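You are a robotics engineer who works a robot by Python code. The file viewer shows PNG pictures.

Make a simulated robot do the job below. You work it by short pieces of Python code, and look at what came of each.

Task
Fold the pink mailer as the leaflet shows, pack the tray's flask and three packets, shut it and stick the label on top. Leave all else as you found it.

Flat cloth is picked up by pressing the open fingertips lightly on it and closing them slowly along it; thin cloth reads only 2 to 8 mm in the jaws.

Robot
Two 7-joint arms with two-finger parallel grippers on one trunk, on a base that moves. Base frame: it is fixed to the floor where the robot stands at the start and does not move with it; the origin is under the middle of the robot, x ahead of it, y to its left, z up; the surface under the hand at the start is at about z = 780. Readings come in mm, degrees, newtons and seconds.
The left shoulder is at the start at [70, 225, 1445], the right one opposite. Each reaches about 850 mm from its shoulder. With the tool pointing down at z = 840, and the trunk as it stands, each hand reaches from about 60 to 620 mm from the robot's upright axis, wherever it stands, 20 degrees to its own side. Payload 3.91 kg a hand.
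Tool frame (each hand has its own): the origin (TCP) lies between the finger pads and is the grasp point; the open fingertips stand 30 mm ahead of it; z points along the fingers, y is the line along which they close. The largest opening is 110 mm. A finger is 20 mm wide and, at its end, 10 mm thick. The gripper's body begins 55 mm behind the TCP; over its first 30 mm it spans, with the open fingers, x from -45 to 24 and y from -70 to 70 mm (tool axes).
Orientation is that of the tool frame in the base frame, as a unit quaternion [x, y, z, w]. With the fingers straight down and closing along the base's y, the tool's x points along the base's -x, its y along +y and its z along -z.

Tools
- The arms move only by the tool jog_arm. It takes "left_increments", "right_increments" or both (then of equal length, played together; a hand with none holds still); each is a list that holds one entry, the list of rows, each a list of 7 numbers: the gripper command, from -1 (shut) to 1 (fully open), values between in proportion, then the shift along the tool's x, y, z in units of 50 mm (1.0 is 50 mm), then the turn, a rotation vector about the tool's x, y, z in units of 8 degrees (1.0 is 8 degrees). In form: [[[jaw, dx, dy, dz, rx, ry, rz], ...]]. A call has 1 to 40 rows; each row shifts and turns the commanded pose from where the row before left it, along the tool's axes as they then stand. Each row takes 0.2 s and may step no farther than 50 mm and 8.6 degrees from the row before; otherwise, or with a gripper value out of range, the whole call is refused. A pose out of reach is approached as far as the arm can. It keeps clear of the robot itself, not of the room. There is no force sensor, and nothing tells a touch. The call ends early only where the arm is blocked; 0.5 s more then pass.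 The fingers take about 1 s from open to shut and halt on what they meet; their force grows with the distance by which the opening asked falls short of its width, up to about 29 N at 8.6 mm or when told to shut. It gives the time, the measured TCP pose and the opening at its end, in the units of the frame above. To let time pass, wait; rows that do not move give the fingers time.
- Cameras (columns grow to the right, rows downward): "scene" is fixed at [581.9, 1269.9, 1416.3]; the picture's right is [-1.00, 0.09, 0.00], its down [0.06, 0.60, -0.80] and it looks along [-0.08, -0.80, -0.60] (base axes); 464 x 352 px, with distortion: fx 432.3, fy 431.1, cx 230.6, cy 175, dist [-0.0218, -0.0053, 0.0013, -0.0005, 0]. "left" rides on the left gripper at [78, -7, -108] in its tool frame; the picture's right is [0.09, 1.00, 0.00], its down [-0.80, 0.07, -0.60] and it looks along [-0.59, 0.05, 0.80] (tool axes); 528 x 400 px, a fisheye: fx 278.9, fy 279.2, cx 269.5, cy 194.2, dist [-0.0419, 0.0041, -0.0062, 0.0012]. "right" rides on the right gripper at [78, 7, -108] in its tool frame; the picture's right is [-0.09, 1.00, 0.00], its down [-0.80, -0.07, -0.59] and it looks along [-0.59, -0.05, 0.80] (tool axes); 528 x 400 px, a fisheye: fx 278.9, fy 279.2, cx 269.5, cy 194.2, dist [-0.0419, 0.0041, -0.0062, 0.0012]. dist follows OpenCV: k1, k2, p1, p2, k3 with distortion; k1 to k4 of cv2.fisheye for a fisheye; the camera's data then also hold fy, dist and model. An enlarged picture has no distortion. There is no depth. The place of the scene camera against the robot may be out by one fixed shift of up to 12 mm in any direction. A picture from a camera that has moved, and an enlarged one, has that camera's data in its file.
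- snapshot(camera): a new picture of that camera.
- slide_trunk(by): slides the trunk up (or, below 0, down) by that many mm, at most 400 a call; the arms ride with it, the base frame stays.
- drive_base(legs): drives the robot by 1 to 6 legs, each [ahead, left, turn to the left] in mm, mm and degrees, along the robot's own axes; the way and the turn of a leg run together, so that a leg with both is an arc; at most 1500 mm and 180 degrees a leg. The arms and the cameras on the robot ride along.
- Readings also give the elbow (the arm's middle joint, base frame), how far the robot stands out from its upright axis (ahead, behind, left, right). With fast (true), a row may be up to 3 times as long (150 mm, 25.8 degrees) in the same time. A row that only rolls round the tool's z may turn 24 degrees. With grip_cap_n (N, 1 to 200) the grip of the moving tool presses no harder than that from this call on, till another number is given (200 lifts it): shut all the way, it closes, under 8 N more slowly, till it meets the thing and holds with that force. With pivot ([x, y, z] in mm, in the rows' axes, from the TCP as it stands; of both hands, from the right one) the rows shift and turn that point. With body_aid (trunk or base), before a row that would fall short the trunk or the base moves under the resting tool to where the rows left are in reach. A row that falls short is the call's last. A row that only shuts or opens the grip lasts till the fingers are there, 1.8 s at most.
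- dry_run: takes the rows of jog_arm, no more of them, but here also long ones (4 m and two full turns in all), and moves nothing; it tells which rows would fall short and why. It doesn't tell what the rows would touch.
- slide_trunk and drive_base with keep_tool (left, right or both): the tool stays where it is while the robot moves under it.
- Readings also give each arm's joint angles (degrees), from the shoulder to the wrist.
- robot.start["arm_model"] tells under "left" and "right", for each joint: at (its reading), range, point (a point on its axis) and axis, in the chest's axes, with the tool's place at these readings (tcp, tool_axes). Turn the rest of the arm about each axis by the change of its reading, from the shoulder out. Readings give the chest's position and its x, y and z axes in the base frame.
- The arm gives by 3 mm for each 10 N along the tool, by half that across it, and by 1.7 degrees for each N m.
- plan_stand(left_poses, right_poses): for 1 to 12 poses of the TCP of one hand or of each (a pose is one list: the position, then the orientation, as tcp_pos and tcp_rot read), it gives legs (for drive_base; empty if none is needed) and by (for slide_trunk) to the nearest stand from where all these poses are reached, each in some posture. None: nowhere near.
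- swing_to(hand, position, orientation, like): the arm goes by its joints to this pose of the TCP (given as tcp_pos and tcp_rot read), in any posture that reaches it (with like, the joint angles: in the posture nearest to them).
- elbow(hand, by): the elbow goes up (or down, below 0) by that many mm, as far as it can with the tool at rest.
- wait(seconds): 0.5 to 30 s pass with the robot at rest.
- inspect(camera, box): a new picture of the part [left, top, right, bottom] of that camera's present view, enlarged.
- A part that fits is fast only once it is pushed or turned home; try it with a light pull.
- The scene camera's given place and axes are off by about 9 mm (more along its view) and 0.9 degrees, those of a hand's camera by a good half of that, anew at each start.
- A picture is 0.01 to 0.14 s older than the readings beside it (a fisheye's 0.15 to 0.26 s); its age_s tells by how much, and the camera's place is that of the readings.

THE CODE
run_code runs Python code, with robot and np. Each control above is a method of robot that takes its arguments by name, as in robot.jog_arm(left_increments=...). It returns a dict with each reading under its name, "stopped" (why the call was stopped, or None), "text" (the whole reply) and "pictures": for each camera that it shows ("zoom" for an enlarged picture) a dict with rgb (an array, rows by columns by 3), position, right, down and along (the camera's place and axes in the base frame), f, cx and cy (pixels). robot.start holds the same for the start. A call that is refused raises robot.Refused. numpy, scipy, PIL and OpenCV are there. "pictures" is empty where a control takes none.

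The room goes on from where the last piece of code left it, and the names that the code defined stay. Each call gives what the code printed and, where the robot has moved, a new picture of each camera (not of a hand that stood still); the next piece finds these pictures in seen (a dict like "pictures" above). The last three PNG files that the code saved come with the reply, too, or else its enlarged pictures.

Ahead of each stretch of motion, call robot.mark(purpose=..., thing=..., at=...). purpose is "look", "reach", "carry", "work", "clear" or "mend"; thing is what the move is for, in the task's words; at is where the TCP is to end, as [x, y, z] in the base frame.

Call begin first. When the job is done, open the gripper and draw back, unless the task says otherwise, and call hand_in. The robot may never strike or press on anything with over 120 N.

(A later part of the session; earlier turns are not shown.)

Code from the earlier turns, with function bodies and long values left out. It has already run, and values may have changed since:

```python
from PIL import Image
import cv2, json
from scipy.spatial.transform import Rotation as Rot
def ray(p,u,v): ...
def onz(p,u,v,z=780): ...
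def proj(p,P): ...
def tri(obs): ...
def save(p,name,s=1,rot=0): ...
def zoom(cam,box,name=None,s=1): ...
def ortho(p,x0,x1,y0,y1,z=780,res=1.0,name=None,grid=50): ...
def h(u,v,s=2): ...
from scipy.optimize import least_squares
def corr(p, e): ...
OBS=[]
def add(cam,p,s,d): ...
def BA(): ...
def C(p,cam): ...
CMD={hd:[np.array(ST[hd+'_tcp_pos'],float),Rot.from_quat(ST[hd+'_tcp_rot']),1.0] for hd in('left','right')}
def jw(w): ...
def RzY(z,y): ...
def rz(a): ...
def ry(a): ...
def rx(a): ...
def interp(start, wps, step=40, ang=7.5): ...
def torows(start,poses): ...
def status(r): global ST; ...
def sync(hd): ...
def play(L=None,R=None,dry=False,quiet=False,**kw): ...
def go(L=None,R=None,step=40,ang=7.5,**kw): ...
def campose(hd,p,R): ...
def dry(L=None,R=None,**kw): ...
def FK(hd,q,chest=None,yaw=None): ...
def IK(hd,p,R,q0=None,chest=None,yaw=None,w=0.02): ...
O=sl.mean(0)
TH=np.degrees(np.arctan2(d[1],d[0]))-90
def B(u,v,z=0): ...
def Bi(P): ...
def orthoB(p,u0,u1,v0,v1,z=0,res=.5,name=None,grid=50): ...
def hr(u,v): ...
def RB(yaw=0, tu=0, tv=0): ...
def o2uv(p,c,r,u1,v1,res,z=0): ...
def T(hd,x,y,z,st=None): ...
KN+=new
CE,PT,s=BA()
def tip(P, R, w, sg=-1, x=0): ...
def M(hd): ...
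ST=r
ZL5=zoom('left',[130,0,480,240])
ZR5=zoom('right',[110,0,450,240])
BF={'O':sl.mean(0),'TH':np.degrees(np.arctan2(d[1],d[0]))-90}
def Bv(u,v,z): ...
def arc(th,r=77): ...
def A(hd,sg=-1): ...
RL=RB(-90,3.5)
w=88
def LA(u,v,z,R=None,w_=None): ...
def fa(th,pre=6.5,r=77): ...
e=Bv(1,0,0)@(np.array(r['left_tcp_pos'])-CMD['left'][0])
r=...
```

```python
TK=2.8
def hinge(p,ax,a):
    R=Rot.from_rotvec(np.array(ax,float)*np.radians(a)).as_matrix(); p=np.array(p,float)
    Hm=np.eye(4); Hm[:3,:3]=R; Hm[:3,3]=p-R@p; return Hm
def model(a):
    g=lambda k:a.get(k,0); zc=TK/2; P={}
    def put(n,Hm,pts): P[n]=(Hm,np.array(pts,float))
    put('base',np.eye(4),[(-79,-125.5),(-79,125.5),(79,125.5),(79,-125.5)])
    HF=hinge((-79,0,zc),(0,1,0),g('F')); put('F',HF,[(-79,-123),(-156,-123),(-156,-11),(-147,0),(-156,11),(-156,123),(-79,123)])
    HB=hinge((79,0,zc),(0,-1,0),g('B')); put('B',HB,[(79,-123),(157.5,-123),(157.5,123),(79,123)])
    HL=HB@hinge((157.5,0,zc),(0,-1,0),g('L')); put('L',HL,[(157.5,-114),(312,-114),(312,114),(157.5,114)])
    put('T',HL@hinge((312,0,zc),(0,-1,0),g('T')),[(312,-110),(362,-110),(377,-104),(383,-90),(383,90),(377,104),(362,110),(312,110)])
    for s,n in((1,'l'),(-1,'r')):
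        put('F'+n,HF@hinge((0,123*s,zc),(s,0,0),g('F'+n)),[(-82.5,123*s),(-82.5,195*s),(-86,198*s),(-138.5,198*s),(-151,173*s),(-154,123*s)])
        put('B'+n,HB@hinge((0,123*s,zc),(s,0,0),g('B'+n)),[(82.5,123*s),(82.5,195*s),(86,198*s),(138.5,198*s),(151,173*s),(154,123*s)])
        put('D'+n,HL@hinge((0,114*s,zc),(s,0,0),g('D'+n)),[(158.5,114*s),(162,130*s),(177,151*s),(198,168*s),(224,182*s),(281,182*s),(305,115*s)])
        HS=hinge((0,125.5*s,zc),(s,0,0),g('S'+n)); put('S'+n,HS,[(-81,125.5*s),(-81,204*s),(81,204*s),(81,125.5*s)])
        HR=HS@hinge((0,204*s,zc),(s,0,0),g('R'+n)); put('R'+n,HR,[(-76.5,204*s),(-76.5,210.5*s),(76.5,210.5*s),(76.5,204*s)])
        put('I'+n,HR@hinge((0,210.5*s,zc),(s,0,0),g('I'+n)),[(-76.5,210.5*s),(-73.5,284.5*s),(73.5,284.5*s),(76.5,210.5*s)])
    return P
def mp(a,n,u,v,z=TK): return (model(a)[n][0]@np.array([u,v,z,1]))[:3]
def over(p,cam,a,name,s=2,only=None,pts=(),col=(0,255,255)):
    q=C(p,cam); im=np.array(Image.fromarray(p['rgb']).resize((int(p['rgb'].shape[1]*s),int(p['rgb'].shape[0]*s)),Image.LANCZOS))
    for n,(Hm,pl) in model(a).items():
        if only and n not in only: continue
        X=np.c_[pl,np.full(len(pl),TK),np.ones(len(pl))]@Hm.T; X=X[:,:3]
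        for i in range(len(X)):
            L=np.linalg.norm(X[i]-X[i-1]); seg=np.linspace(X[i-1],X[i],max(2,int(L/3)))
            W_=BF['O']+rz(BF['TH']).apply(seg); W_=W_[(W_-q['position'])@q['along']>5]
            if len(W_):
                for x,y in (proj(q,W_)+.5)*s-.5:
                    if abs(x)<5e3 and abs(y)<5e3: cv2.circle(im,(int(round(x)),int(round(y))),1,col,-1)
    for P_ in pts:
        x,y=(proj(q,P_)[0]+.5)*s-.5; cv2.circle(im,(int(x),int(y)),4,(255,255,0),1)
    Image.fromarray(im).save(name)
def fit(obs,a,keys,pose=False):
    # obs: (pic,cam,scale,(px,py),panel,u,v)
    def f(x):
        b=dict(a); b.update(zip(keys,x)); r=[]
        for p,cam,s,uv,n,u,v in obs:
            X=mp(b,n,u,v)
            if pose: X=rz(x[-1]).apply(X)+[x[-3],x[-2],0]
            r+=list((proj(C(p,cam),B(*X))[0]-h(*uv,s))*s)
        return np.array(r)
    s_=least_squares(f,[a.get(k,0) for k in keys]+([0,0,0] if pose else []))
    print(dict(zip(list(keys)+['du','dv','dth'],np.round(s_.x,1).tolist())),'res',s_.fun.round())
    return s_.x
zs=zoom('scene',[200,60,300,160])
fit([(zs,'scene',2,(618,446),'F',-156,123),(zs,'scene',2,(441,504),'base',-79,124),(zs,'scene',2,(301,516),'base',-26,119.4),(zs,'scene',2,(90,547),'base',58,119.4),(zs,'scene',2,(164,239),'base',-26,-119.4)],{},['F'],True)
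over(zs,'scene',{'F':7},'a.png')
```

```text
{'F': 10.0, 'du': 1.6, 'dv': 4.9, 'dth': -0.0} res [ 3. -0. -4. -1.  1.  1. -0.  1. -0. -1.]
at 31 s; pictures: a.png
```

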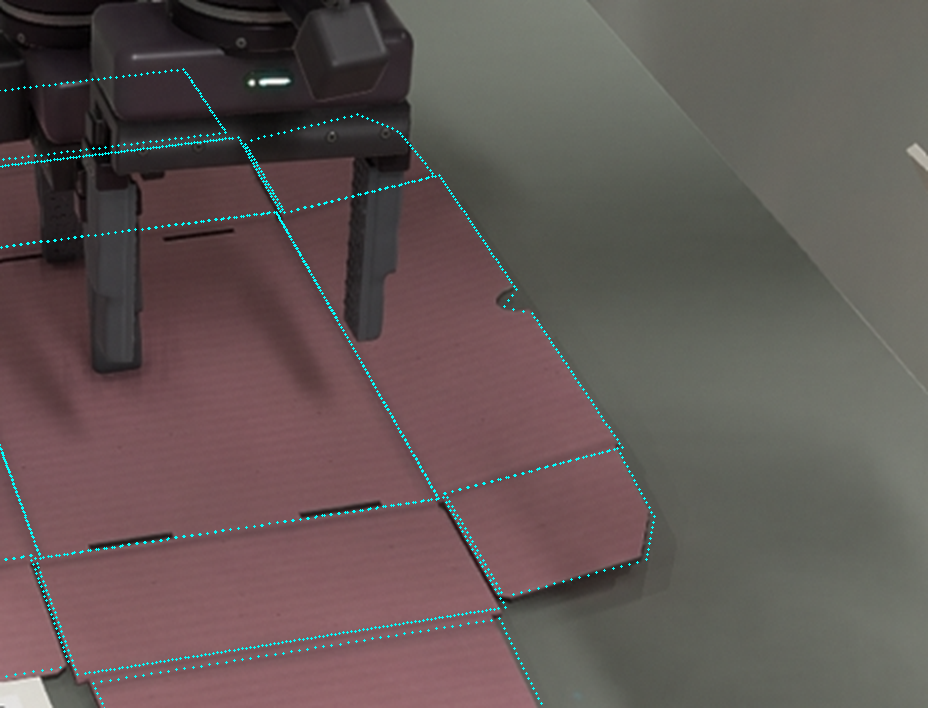

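```python
def BA(z0=783.6):
    names=sorted(set(o[2] for o in OBS)); cams=['scene','left','right']
    x0=np.zeros(19+2*len(names)); x0[18]=z0
    for i,n in enumerate(names): x0[19+2*i:21+2*i]=PT[n][:2]
    def res(x):
        r=[]; E={c:x[6*i:6*i+6] for i,c in enumerate(cams)}; cache={}
        for c,p,n,uv in OBS:
            if id(p) not in cache: cache[id(p)]=corr(p,E[c])
            i=names.index(n); r+=list((proj(cache[id(p)],[*x[19+2*i:21+2*i],x[18]])[0]-uv)/1.0)
        for c,p,X,uv in KN: r+=list((proj(corr(p,E[c]),X)[0]-uv)/2.0)
        r+=list(E['scene']/np.array([9,9,12,.7,.7,.7]))
        for c in cams[1:]: r+=list(E[c]/np.array([3,3,5,.4,.4,.4]))
        r.append((x[18]-z0)/.3)
        return np.array(r)
    s=least_squares(res,x0,loss='soft_l1')
    return {c:s.x[6*i:6*i+6] for i,c in enumerate(cams)},{n:np.array([*s.x[19+2*i:21+2*i],s.x[18]]) for i,n in enumerate(names)},s
# close views (drawn earlier with the former box frame)
BFn=dict(BF); BF={'O':np.array(O),'TH':TH}
pl=C(ZL5,'left'); pr=C(ZR5,'right')
for k,(c,r_) in {'s+f0':(395,300),'s+f1':(395,169),'fw+':(385,692),'e+1':(187,673),'e+2':(86,626)}.items(): OBS.append(('left',ZL5,k,o2uv(pl,c,r_,20,220,.25)))
for k,(c,r_) in {'s-f0':(700,619),'s-f1':(699,505),'s-b1':(697,212)}.items(): OBS.append(('right',ZR5,k,o2uv(pr,c,r_,120,80,.28)))
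BF=BFn
w_=ST['left_grip_width']/2
KN+=[('scene',zs,T('left',10,-w_,30),h(357,340)),('scene',zs,T('left',10,w_,30),h(140,369))]
CE,PT,s=BA(); print({k:np.round(v,2).tolist() for k,v in CE.items()},np.sqrt(np.mean(s.fun**2)))
for c,p,X,uv in KN: print(c,proj(C(p,c),X)[0]-uv,end=' ')
sl=np.array([PT[k] for k in PT if k[0]=='s']); d=(PT['iw+f']+PT['iw+b']-PT['iw-f']-PT['iw-b'])
BF={'O':np.r_[sl.mean(0)[:2],780.8],'TH':np.degrees(np.arctan2(d[1],d[0]))-90}; print(BF)
for k,v in PT.items(): print(k,Bi(v),end='; ')
fit([(zs,'scene',2,(618,446),'F',-156,123),(zs,'scene',2,(441,504),'base',-79,124),(zs,'scene',2,(301,516),'base',-26,119.4),(zs,'scene',2,(90,547),'base',58,119.4),(zs,'scene',2,(164,239),'base',-26,-119.4)],{},['F'],True)
```

```text
{'scene': [5.3, -2.4, -5.73, -1.23, -0.33, -0.25], 'left': [0.17, -0.37, 6.47, 0.39, 0.39, -0.61], 'right': [3.21, 3.73, 3.38, -0.31, 0.6, 0.06]} 0.5977901980524053
scene [0.3 2.5] left [ 0.4 -1.5] left [-0.3 -0.3] right [-0.4 -2.7] right [-0.9 -1.3] right [ 0.1 -3.8] right [ 0.2 -2.8] scene [-0.2  2. ] scene [-2.6 -3.5] {'O': array([545.8, 163.7, 780.8]), 'TH': np.float64(10.38943412415665)}
e+1 [-150.1  170.8    2.6]; e+2 [-138.   195.9    2.6]; e-1 [-149.7 -172.8    2.6]; e-2 [-137.3 -195.9    2.6]; fw+ [-155.2  121.4    2.6]; fw- [-154.8 -122.4    2.6]; iw+b [ 73.  283.5   2.6]; iw+f [-72.9 283.5   2.6]; iw-b [  73.1 -280.     2.6]; iw-f [ -73.  -280.4    2.6]; notch+ [-155.6    9.9    2.6]; notch- [-155.4  -11.6    2.6]; s+b0 [ 25.7 118.6   2.6]; s+b1 [ 57.7 118.5   2.6]; s+f0 [-57.7 118.3   2.6]; s+f1 [-25.5 118.2   2.6]; s-b0 [  25.6 -118.1    2.6]; s-b1 [  56.8 -118.7    2.6]; s-f0 [ -57.  -118.3    2.6]; s-f1 [ -25.5 -118.4    2.6]; {'F': 10.0, 'du': 0.6, 'dv': 0.6, 'dth': -0.0} res [ 3. -0. -4. -1.  1.  1. -0.  1.  0. -1.]
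at 31 s; pictures: none, as the robot has not moved
```

```python
R25=RB(-90,25)
def wallpt(th,r,off=1.4): t=np.radians(th); return (-79-r*np.cos(t)-off*np.sin(t),1.4+r*np.sin(t)-off*np.cos(t))
robot.mark(purpose='mend',thing='pink mailer, front wall',at=tip(B(-150,68,6),R25,88).tolist())
r=go(L=[LA(-125,68,52,RB(-90,14))+(2,),LA(-163,68,28,RB(-90,22))+(2,),LA(-161,68,6.2,R25)+(2,),LA(-148.5,68,6.2,R25)+(2,)],R=[(B(18,-64,27.5),None,None,2)]); print(A('left'))
robot.mark(purpose='work',thing='pink mailer, front wall',at=tip(B(-53,70,50),R25,88).tolist())
r=go(L=[LA(-145,68,18.2,R25)+(1,),LA(-138.8,68,28.7,R25)+(1,),LA(-125,68,38.6,R25)+(1,),LA(-112,68,44,R25)+(1,)]); print(A('left'))
z=zoom('scene',[200,60,300,160],'a.png',2)
```

```text
left [412.5 209.2 831.8] err [-1.7  0.5 -1. ] [-0.1  0.3 -0. ] w 88.8 J [  3  27 -52 107   6 -73 -39]
right [576.1 104.5 813.7] err [1.  0.5 5.4] [ 0.  -0.2  0.1] w 91.8 J [ 23  -8 -18  62   6 -86  13]
t 33.2 stopped None base [27.7, 68.2, 10.0] chest [30.0, 71.5, 1309.8]
[-150.7   68.8    5.2]
left [448.  215.  869.6] err [-2.1 -0.3 -1. ] [-0.1  0.6 -0. ] w 89.0 J [  3  21 -42 108   0 -79 -43]
right [575.3 103.8 811.8] err [ 0.2 -0.2  3.5] [ 0.  -0.1  0.1] w 91.9 J [ 23  -8 -18  62   6 -86  13]
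t 34.3 stopped None base [27.7, 68.2, 10.0] chest [29.7, 71.4, 1309.8]
[-115.1   68.1   43.1]
at 34 s; pictures: scene, left, a.png
```

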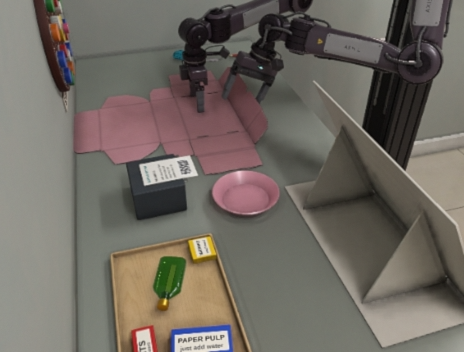

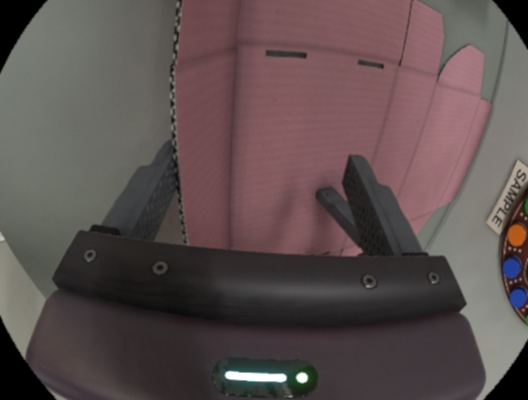

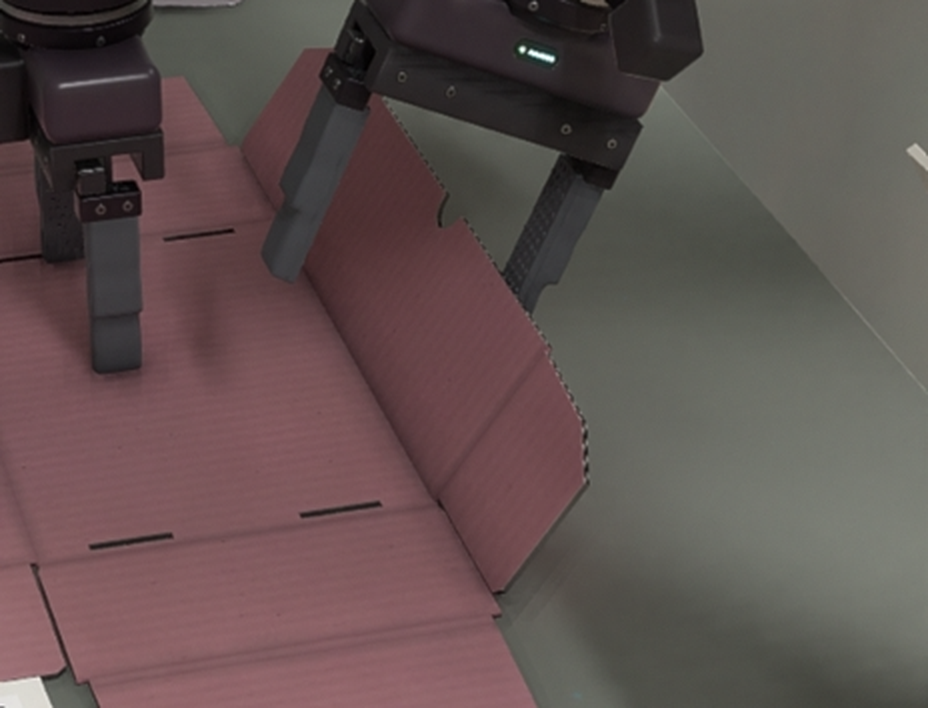

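```python
def LW(th,r,phi,v=70,ex=0): 
    u,z=wallpt(th,r); t=np.radians(th); return LA(u+ex*np.sin(t),v,z+ex*np.cos(t),RB(-90,phi))
r=go(L=[LW(65,55,25)+(1,),LW(80,56,22)+(1,),LW(95,57,18)+(1,),LW(110,58,14)+(1,),LW(124,59,10)+(1,)]); print(A('left'))
z1=zoom('scene',[180,60,290,160],'a.png',2)
r=go(L=[LW(100,59,10)+(1,),LW(78,61,10)+(1,)]); print(A('left'))
z2=zoom('scene',[180,60,290,160]); over(z2,'scene',{'F':85},'b.png',only=['F','Fl','base'])
```

```text
left [524.8 231.4 867.8] err [ 0.5  0.5 -1.3] [-0.3  0.5 -0.2] w 88.7 J [ 13  -1 -20  86 -12 -90 -58]
right [575.3 103.9 811.8] err [ 0.2 -0.1  3.5] [ 0.  -0.1  0.1] w 91.9 J [ 23  -8 -18  62   6 -86  13]
t 35.7 stopped None base [27.8, 68.2, 10.0] chest [30.7, 72.6, 1310.7]
[-47.3  70.4  50.1]
left [478.5 223.9 879.4] err [-0.7  1.3  0.6] [-0.3 -0.  -0.2] w 88.7 J [  5   1 -22  98 -12 -93 -55]
right [575.3 103.9 811.8] err [ 0.2 -0.1  3.5] [ 0.  -0.1  0.1] w 91.9 J [ 23  -8 -18  62   6 -86  13]
t 36.6 stopped None base [27.8, 68.2, 10.0] chest [30.3, 73.0, 1310.7]
[-93.8  71.3  61.4]
at 37 s; pictures: scene, left, a.png, b.png
```

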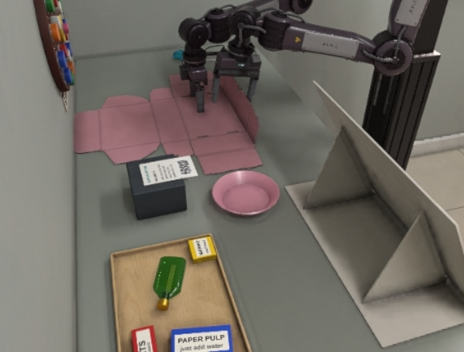

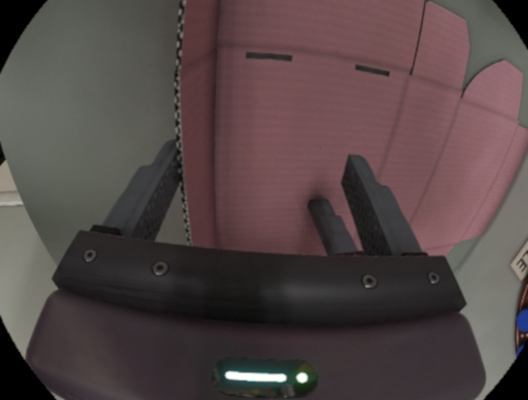

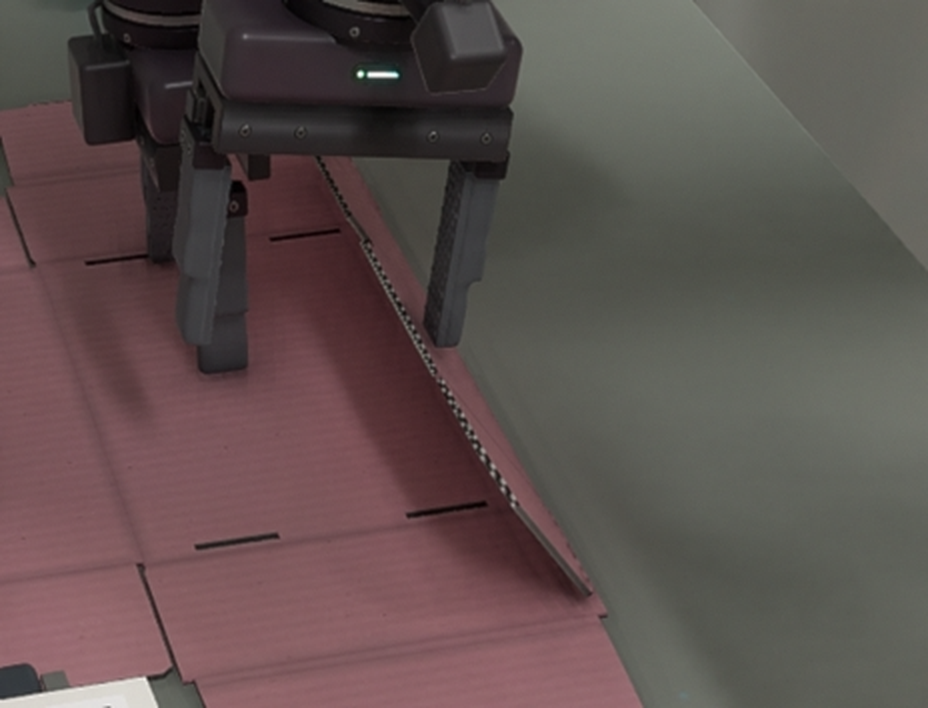

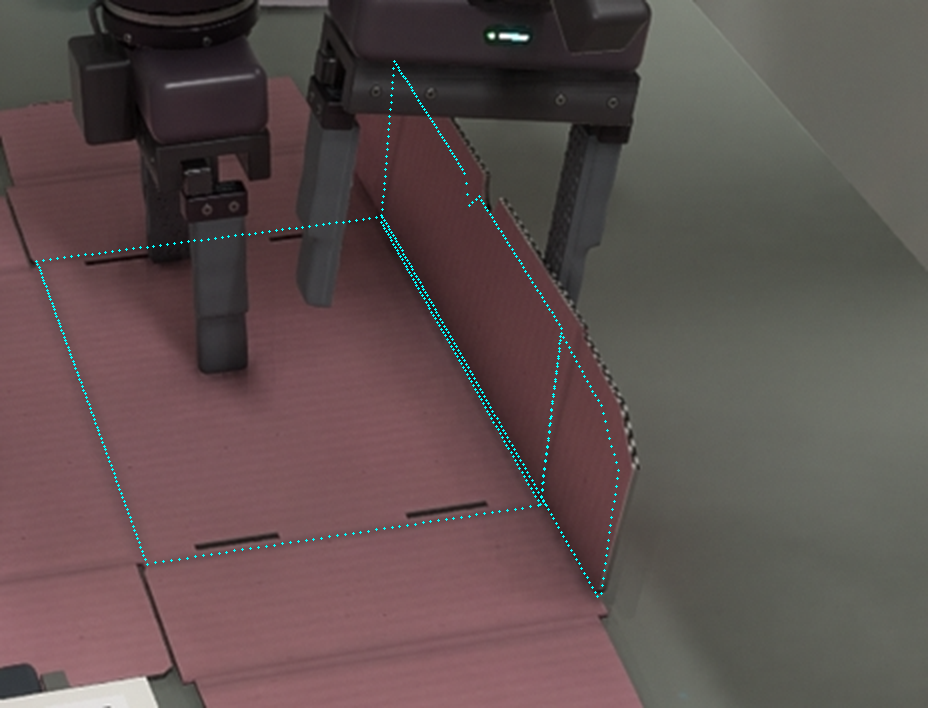

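```python
z=zoom('left',[120,60,280,240],'a.png',1.4)
robot.mark(purpose='clear',thing='pink mailer, front wall',at=LW(58,66,10)[0].tolist())
r=go(L=[LA(-118,70,62,RB(-90,10))+(2,)]); print(A('left'))
z2=zoom('scene',[180,60,290,160]); over(z2,'scene',{'F':70},'b.png',only=['F','Fl','base'])
z=zoom('left',[120,60,280,240],'c.png',1.4)
```

```text
left [453.  219.2 880.2] err [-1.6  1.1  0.2] [-0.2  0.  -0.2] w 88.5 J [  1   3 -24 103 -12 -93 -54]
right [575.3 103.9 811.8] err [ 0.2 -0.1  3.5] [ 0.  -0.1  0.1] w 91.9 J [ 23  -8 -18  62   6 -86  13]
t 37.5 stopped None base [27.8, 68.2, 10.0] chest [30.3, 73.0, 1310.7]
[-119.7   71.4   62.2]
at 37 s; pictures: scene, left, a.png, b.png, c.png
```

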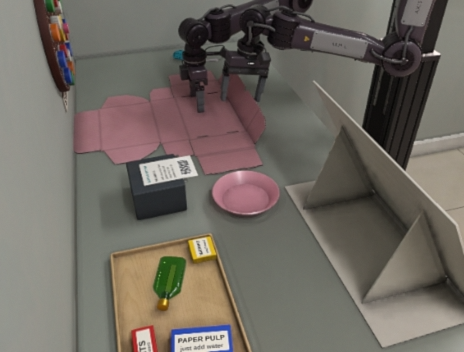

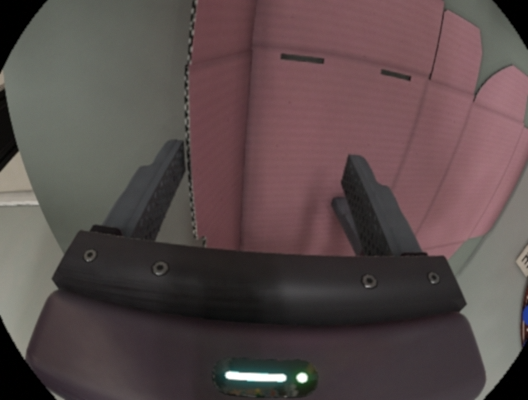

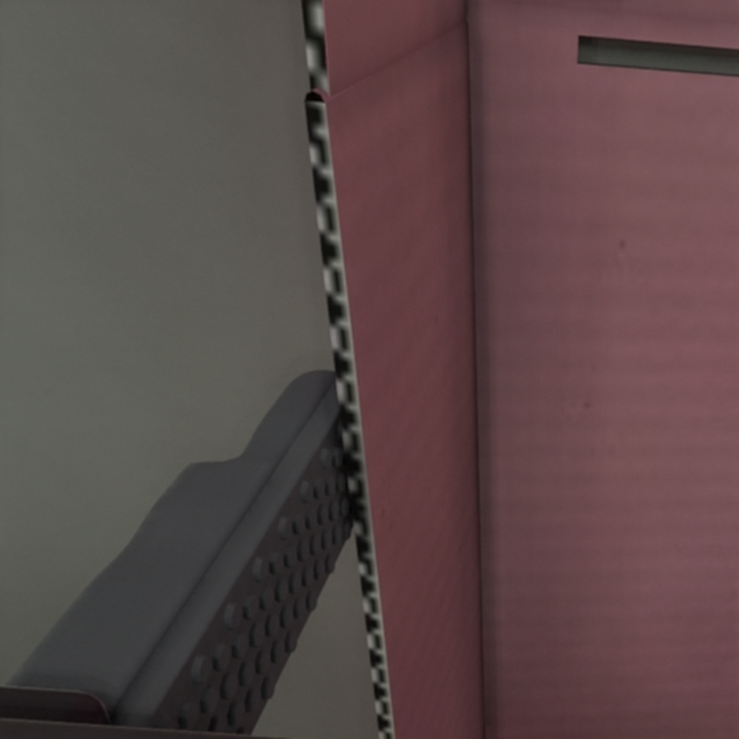

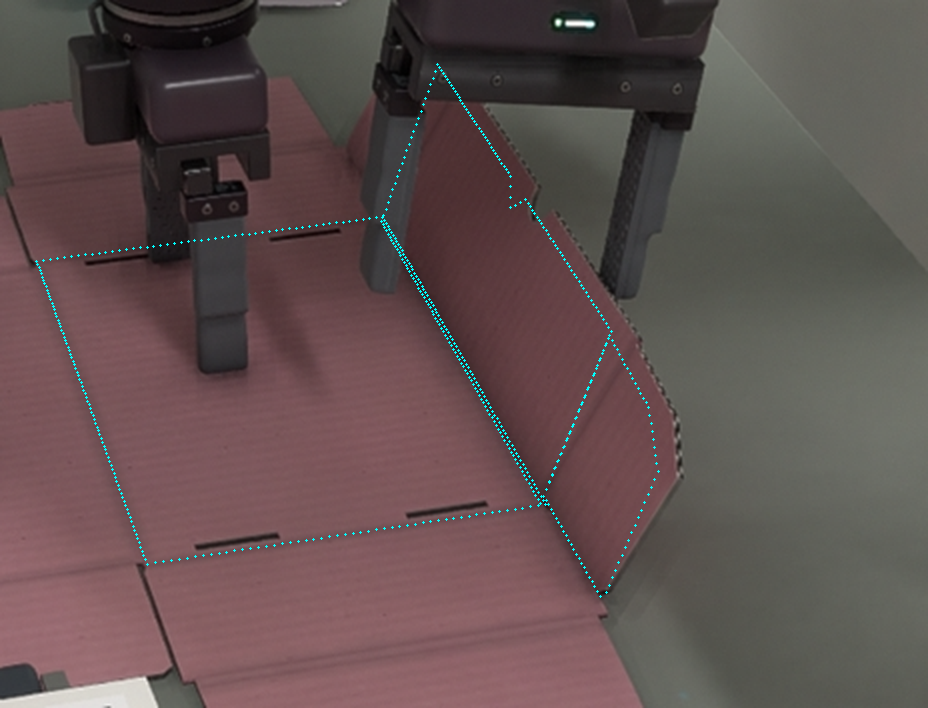

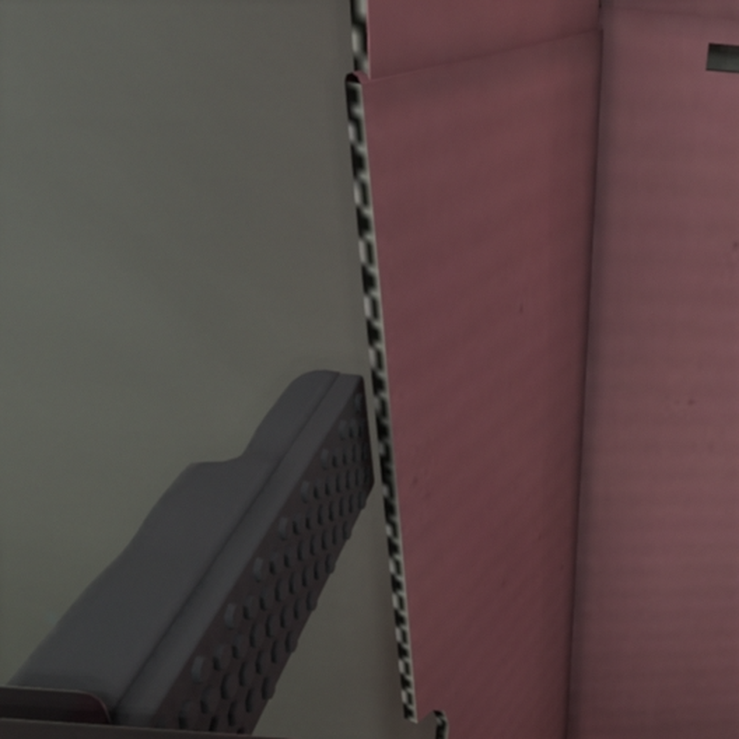

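```python
robot.mark(purpose='work',thing='pink mailer, front wall crease',at=LW(165,60,6)[0].tolist())
def errB(hd): return rz(-BF['TH']).apply(np.array(ST[hd+'_tcp_pos'])-CMD[hd][0])
r=go(L=[LW(62,64,10)+(1,),LW(85,62,10)+(1,),LW(108,61,9)+(1,),LW(128,60,8)+(1,),LW(146,60,6)+(1,)],quiet=True); print(A('left'),errB('left'),errB('right'))
if np.linalg.norm(errB('left'))<5:
    r=go(L=[LW(157,60,6)+(1,),LW(166,60,5)+(1,)],quiet=True); print(A('left'),errB('left'),errB('right'))
z2=zoom('scene',[180,60,290,160]); over(z2,'scene',{'F':166},'b.png',only=['F','Fl','base'])
```

```text
[-35.2  70.5  39.8] [-3.7  0.4  3.1] [ 0.2 -0.1  3.5]
[-28.4  69.8  31.6] [-4.3 -0.4 12.4] [ 0.  -0.1  3.6]
at 40 s; pictures: scene, left, b.png
```

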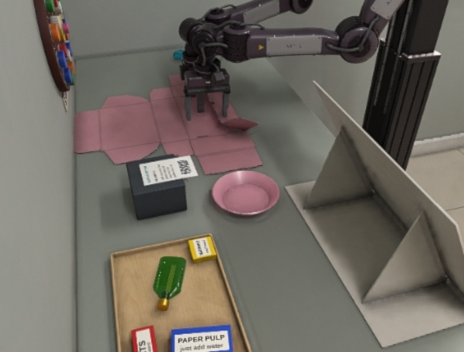

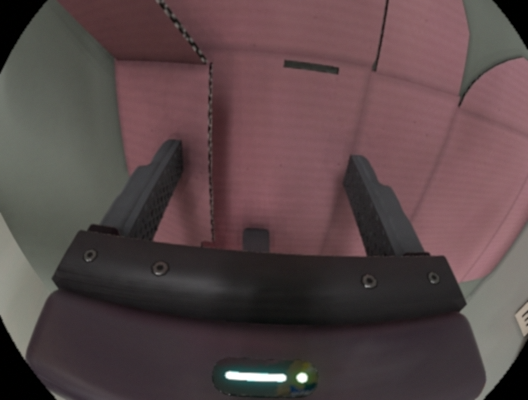

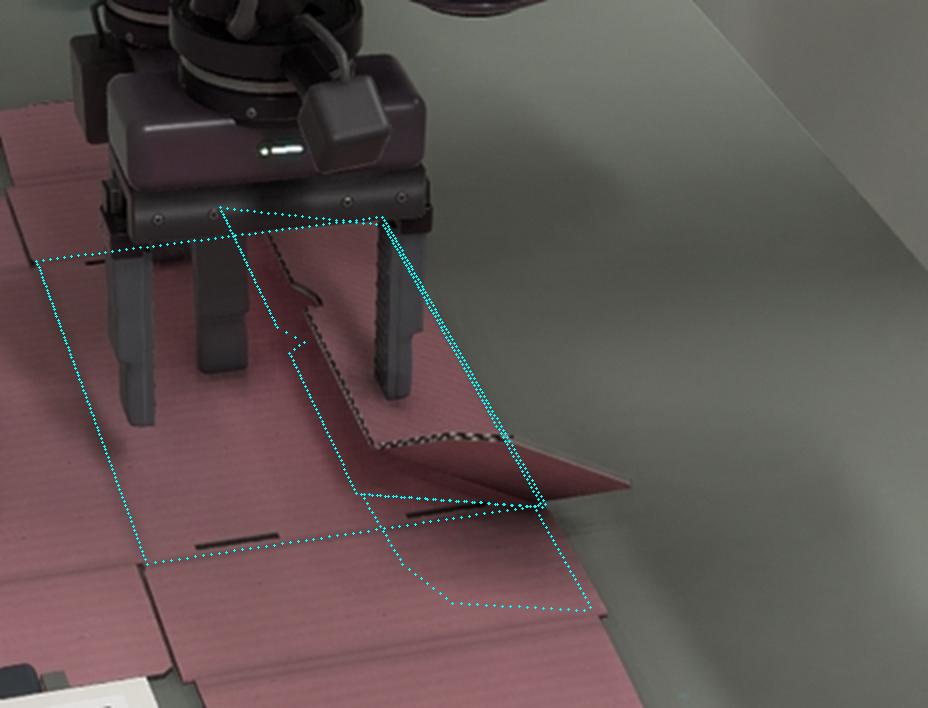

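```python
robot.mark(purpose='clear',thing='pink mailer, front wall',at=LW(65,68,10)[0].tolist())
r=go(L=[LW(146,60,6)+(1,),LW(125,61,8)+(1,),LW(103,62,9)+(1,),LW(83,65,10)+(1,),LA(-112,70,64,RB(-90,10))+(1,)]); print(A('left'))
z2=zoom('scene',[180,60,290,160]); over(z2,'scene',{'F':80},'a.png',only=['F','Fl','Fr','base'])
z=zoom('left',[60,0,400,240],'b.png',1.6)
z=zoom('right',[0,0,528,240],'c.png',1.6)
```

```text
left [458.9 220.2 884.1] err [-1.6  1.   2.1] [0.1 0.3 0. ] w 88.5 J [  2   3 -24 102 -13 -94 -52]
right [575.4 104.  811.8] err [0.3 0.  3.5] [-0.  0. -0.] w 91.9 J [ 23  -8 -18  62   6 -86  13]
t 42.2 stopped None base [27.8, 68.2, 10.0] chest [30.5, 72.4, 1309.9]
[-113.8   71.4   66.3]
at 42 s; pictures: scene, left, a.png, b.png, c.png
```

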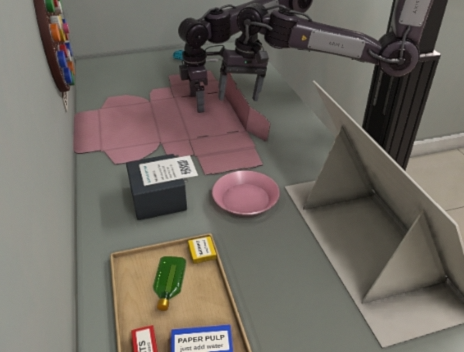

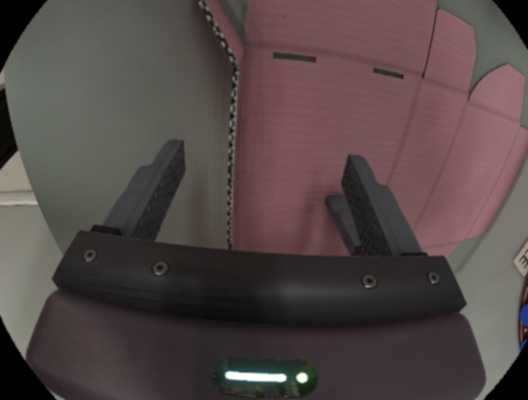

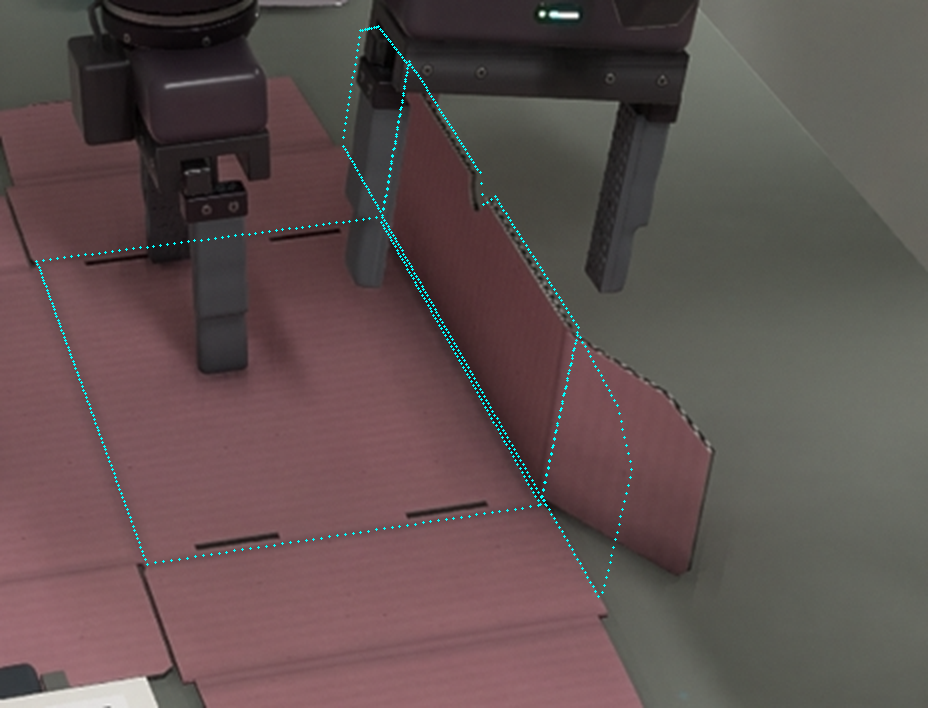

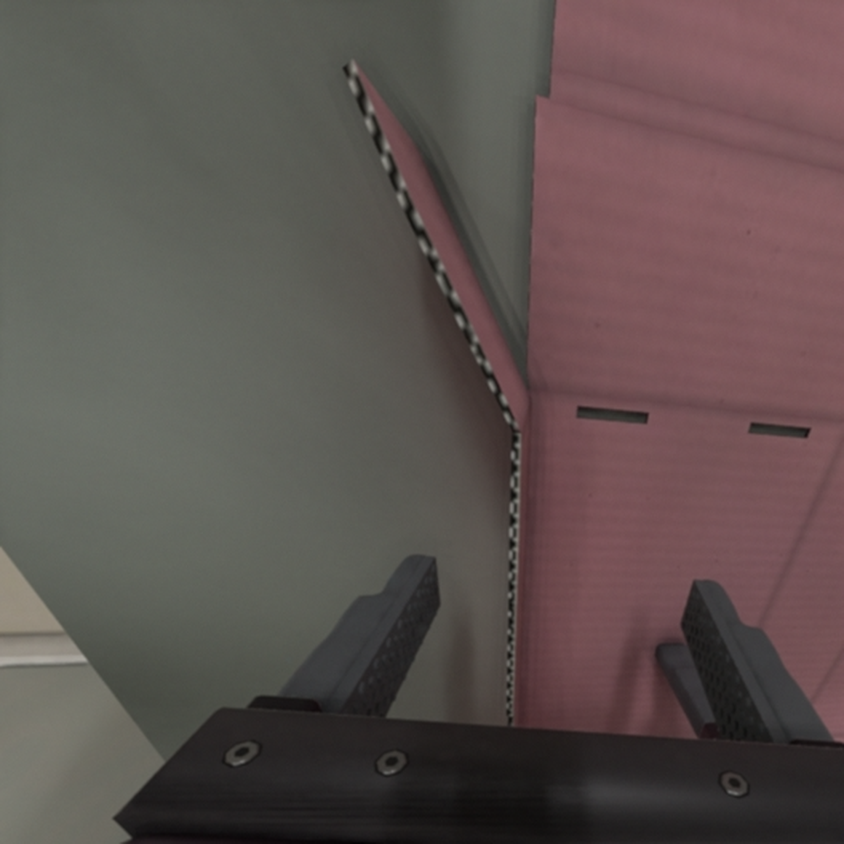

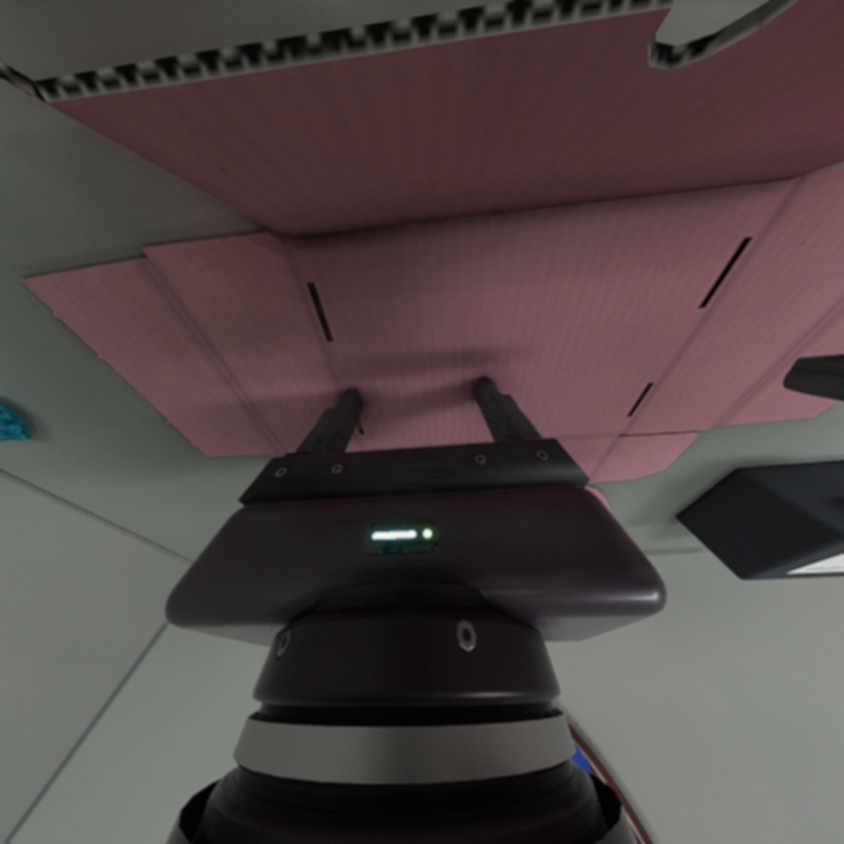

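```python
def earsweep(sg,cu,alphas,w=56,r=48,z=42):
    # front ear on side sg; inner finger pushes. returns waypoints
    R=RB(-90*sg); W=[]
    for a,ex in alphas:
        t=np.radians(a); d=np.array([np.sin(t),np.cos(t)]); n=np.array([-np.cos(t),np.sin(t)])
        c=np.array([cu,123])+r*d+n*(1.4+10*abs(n[1])+6*abs(n[0])+ex)
        W.append((B(c[0]-6-w/2,sg*c[1],z+30),R,jw(w),1))
    return W
W=earsweep(1,-88,[(-28,9),(-10,0),(15,0),(40,0),(65,0),(90,0),(110,0),(125,0)])
for x in W: print(Bi(x[0]))
R=RB(-90)
robot.mark(purpose='work',thing='pink mailer, left front ear',at=B(-72,82,72).tolist())
p0=Bi(W[0][0])
r=go(L=[(B(-90,85,120),RB(-90,6),jw(70),1),(B(p0[0]+8,p0[1]-8,118),R,jw(56),2),W[0][:3]+(2,)]+W[1:]); print(A('left'),A('left',1))
z2=zoom('scene',[180,60,290,160]); over(z2,'scene',{'F':82,'Fl':125},'a.png',only=['F','Fl','Fr','base'])
```

```text
[-162.5  155.8   72. ]
[-139.2  168.7   72. ]
[-119.   171.9   72. ]
[-100.7  167.8   72. ]
[-84.  155.1  72. ]
[-74.  134.4  72. ]
[-72.5 118.7  72. ]
[-75.2 106.1  72. ]
left [442.6 265.8 857.8] err [-10.1  11.3   5. ] [1.3 0.9 2.2] w 53.4 J [   3   -1  -14   96  -11 -100  -62]
right [575.5 102.3 816.4] err [ 0.4 -1.7  8.1] [ 0.4 -0.3  0.1] w 90.3 J [ 23  -8 -17  62   6 -86  13]
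t 45.1 stopped None base [27.7, 68.3, 10.0] chest [25.1, 74.9, 1309.8]
[-110.1  118.8   47.3] [-56.7 120.8  46.7]
at 45 s; pictures: scene, left, a.png
```

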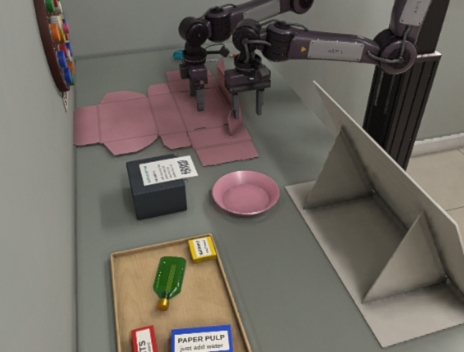

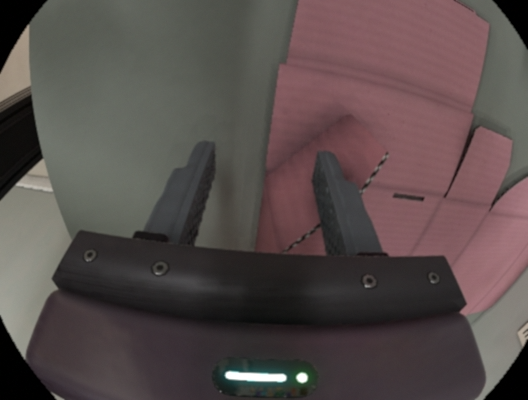

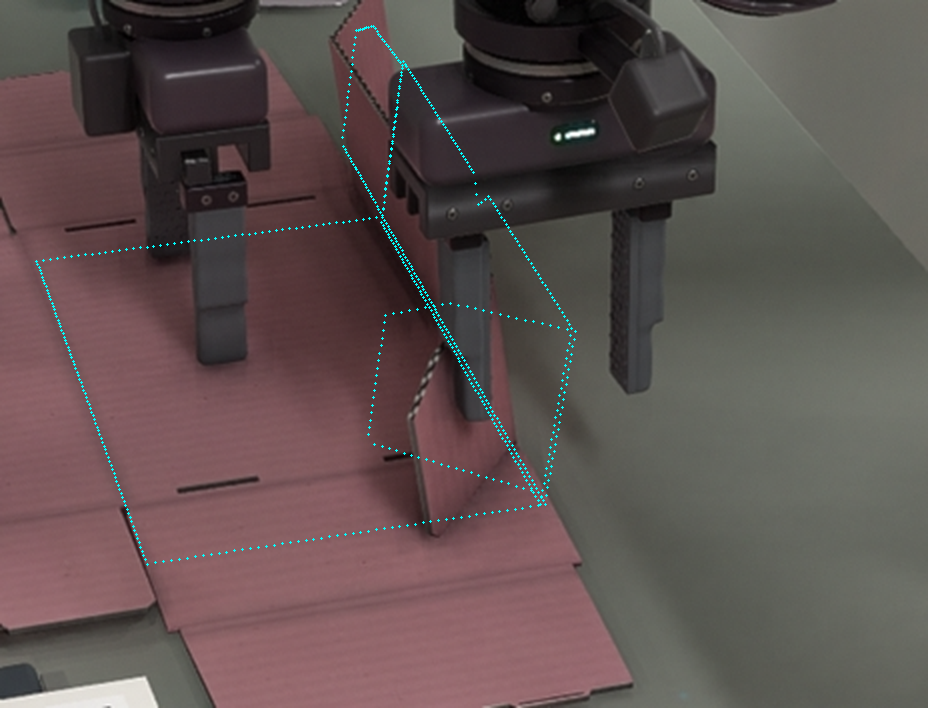

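```python
robot.mark(purpose='mend',thing='pink mailer, left front ear',at=B(-150,132,74).tolist())
r=go(L=[(B(-95,122,74),None,None,1),(B(-125,130,74),None,None,1),(B(-150,132,74),None,None,1)]); print(A('left'),A('left',1))
z2=zoom('scene',[150,55,290,175],'a.png',2)
z3=zoom('scene',[60,70,200,180],'b.png',2)
z4=zoom('left',[60,0,528,240],'c.png',1.8)
```

```text
left [374.1 267.5 856.2] err [-0.4  1.   1.4] [-0.1 -0.1 -0. ] w 56.6 J [-12   1 -12 110 -13 -99 -64]
right [576.6 104.1 815. ] err [1.5 0.1 6.7] [-0.1 -0.1 -0. ] w 92.1 J [ 23  -8 -18  62   6 -86  13]
t 46.2 stopped None base [27.9, 68.0, 9.9] chest [30.2, 72.4, 1310.5]
[-178.4  133.    45.4] [-121.8  133.    45.4]
at 46 s; pictures: scene, left, a.png, b.png, c.png
```

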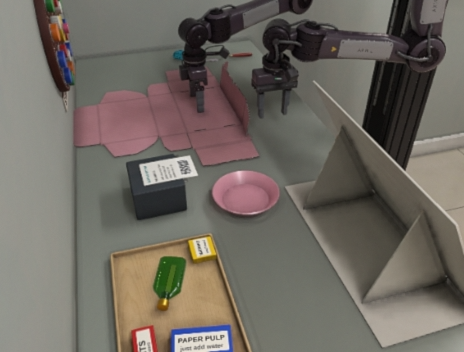

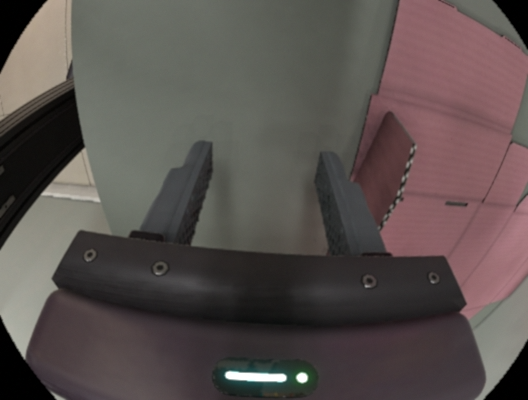

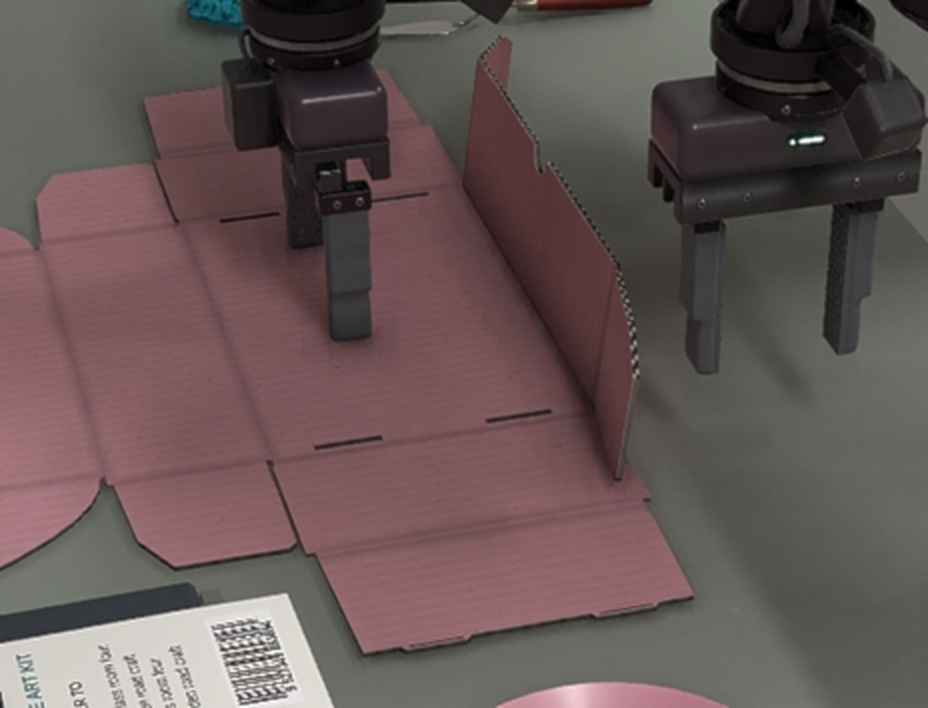

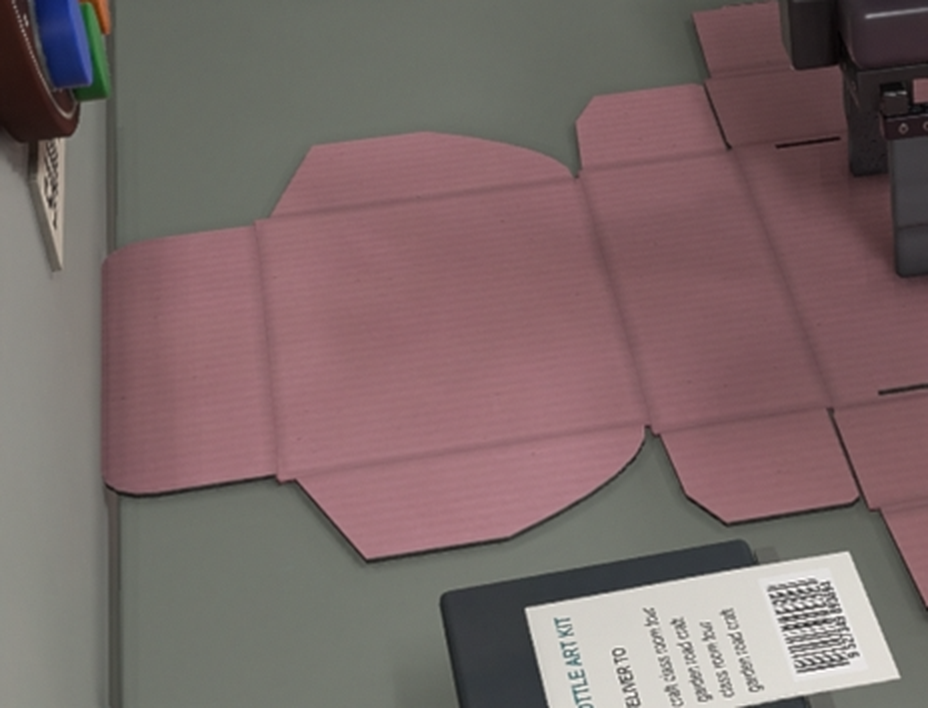

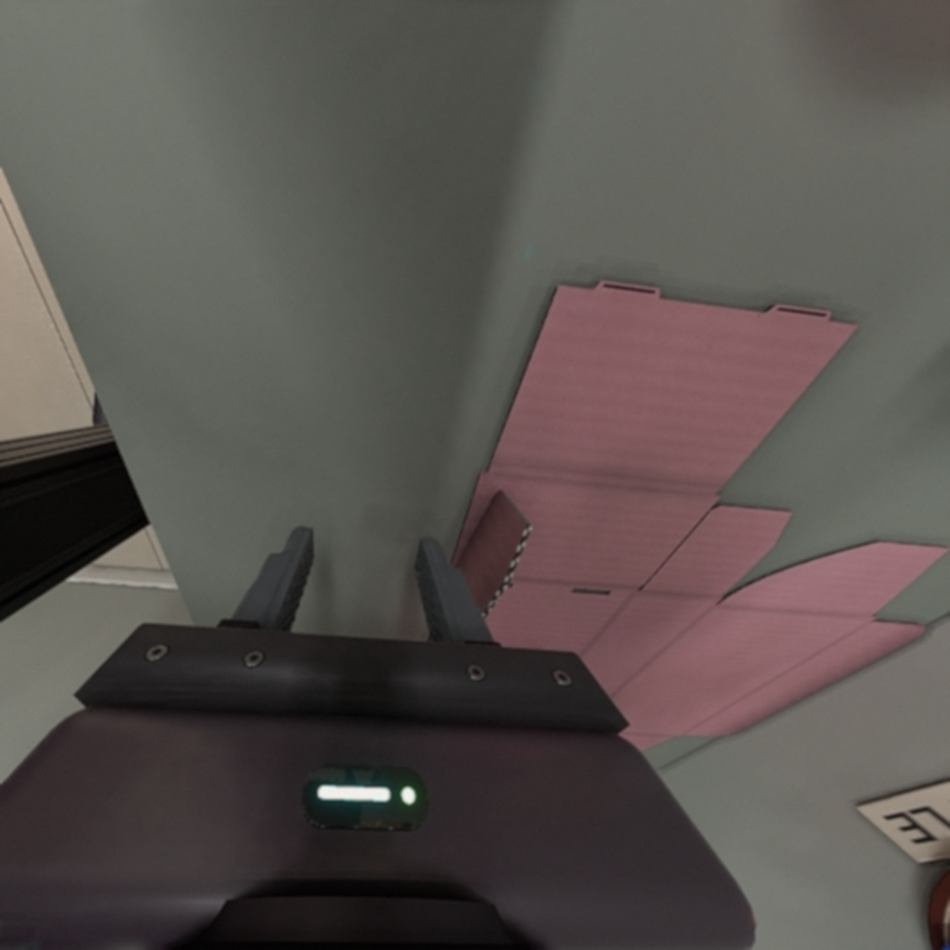

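```python
def setpose(x):
    global BF
    BF={'O':B(x[-3],x[-2],0),'TH':BF['TH']+x[-1]}; print(BF)
BF0=dict(BF)
ob=[(z2,'scene',2,uv,n,u,v) for uv,n,u,v in [((551,411),'base',-57.7,118.4),((486,421),'base',-25.6,118.4),((382,438),'base',25.6,118.4),((314,447),'base',57.7,118.4),((220,220),'base',57.7,-118.4),((428,194),'base',-57.7,-118.4),
 ((693,596),'Il',-73,283),((364,652),'Il',73,283),((145,97),'Ir',73,-283),((616,263),'F',-156,122),((479,57),'F',-156,-122),((547,165),'F',-156,11),((634,376),'Fl',-138,196.5),((615,477),'Fl',-86,196.5),((503,37),'Fr',-150,-173)]]
x=fit(ob,{'F':82,'Fl':10,'Fr':-28},['F','Fl','Fr'],True); setpose(x)
AN={'F':x[0],'Fl':x[1],'Fr':x[2]}
over(z2,'scene',AN,'a.png'); over(z4,'left',AN,'b.png',1.8)
print(Bi(ST['right_tcp_pos']))
```

```text
{'F': 82.2, 'Fl': 10.3, 'Fr': -33.1, 'du': 1.9, 'dv': -34.5, 'dth': 0.7} res [-0. -1.  0. -1. -1. -2.  1. -1.  1. -0.  0. -1.  0.  2. -1.  2. -2.  0.
  1.  2. -1. -3.  2. -4. -1.  2.  1.  2.  1. -3.]
{'O': array([553.9, 130.1, 780.8]), 'TH': np.float64(11.091799280948615)}
[ 17.3 -29.9  34.2]
at 46 s; pictures: a.png, b.png
```

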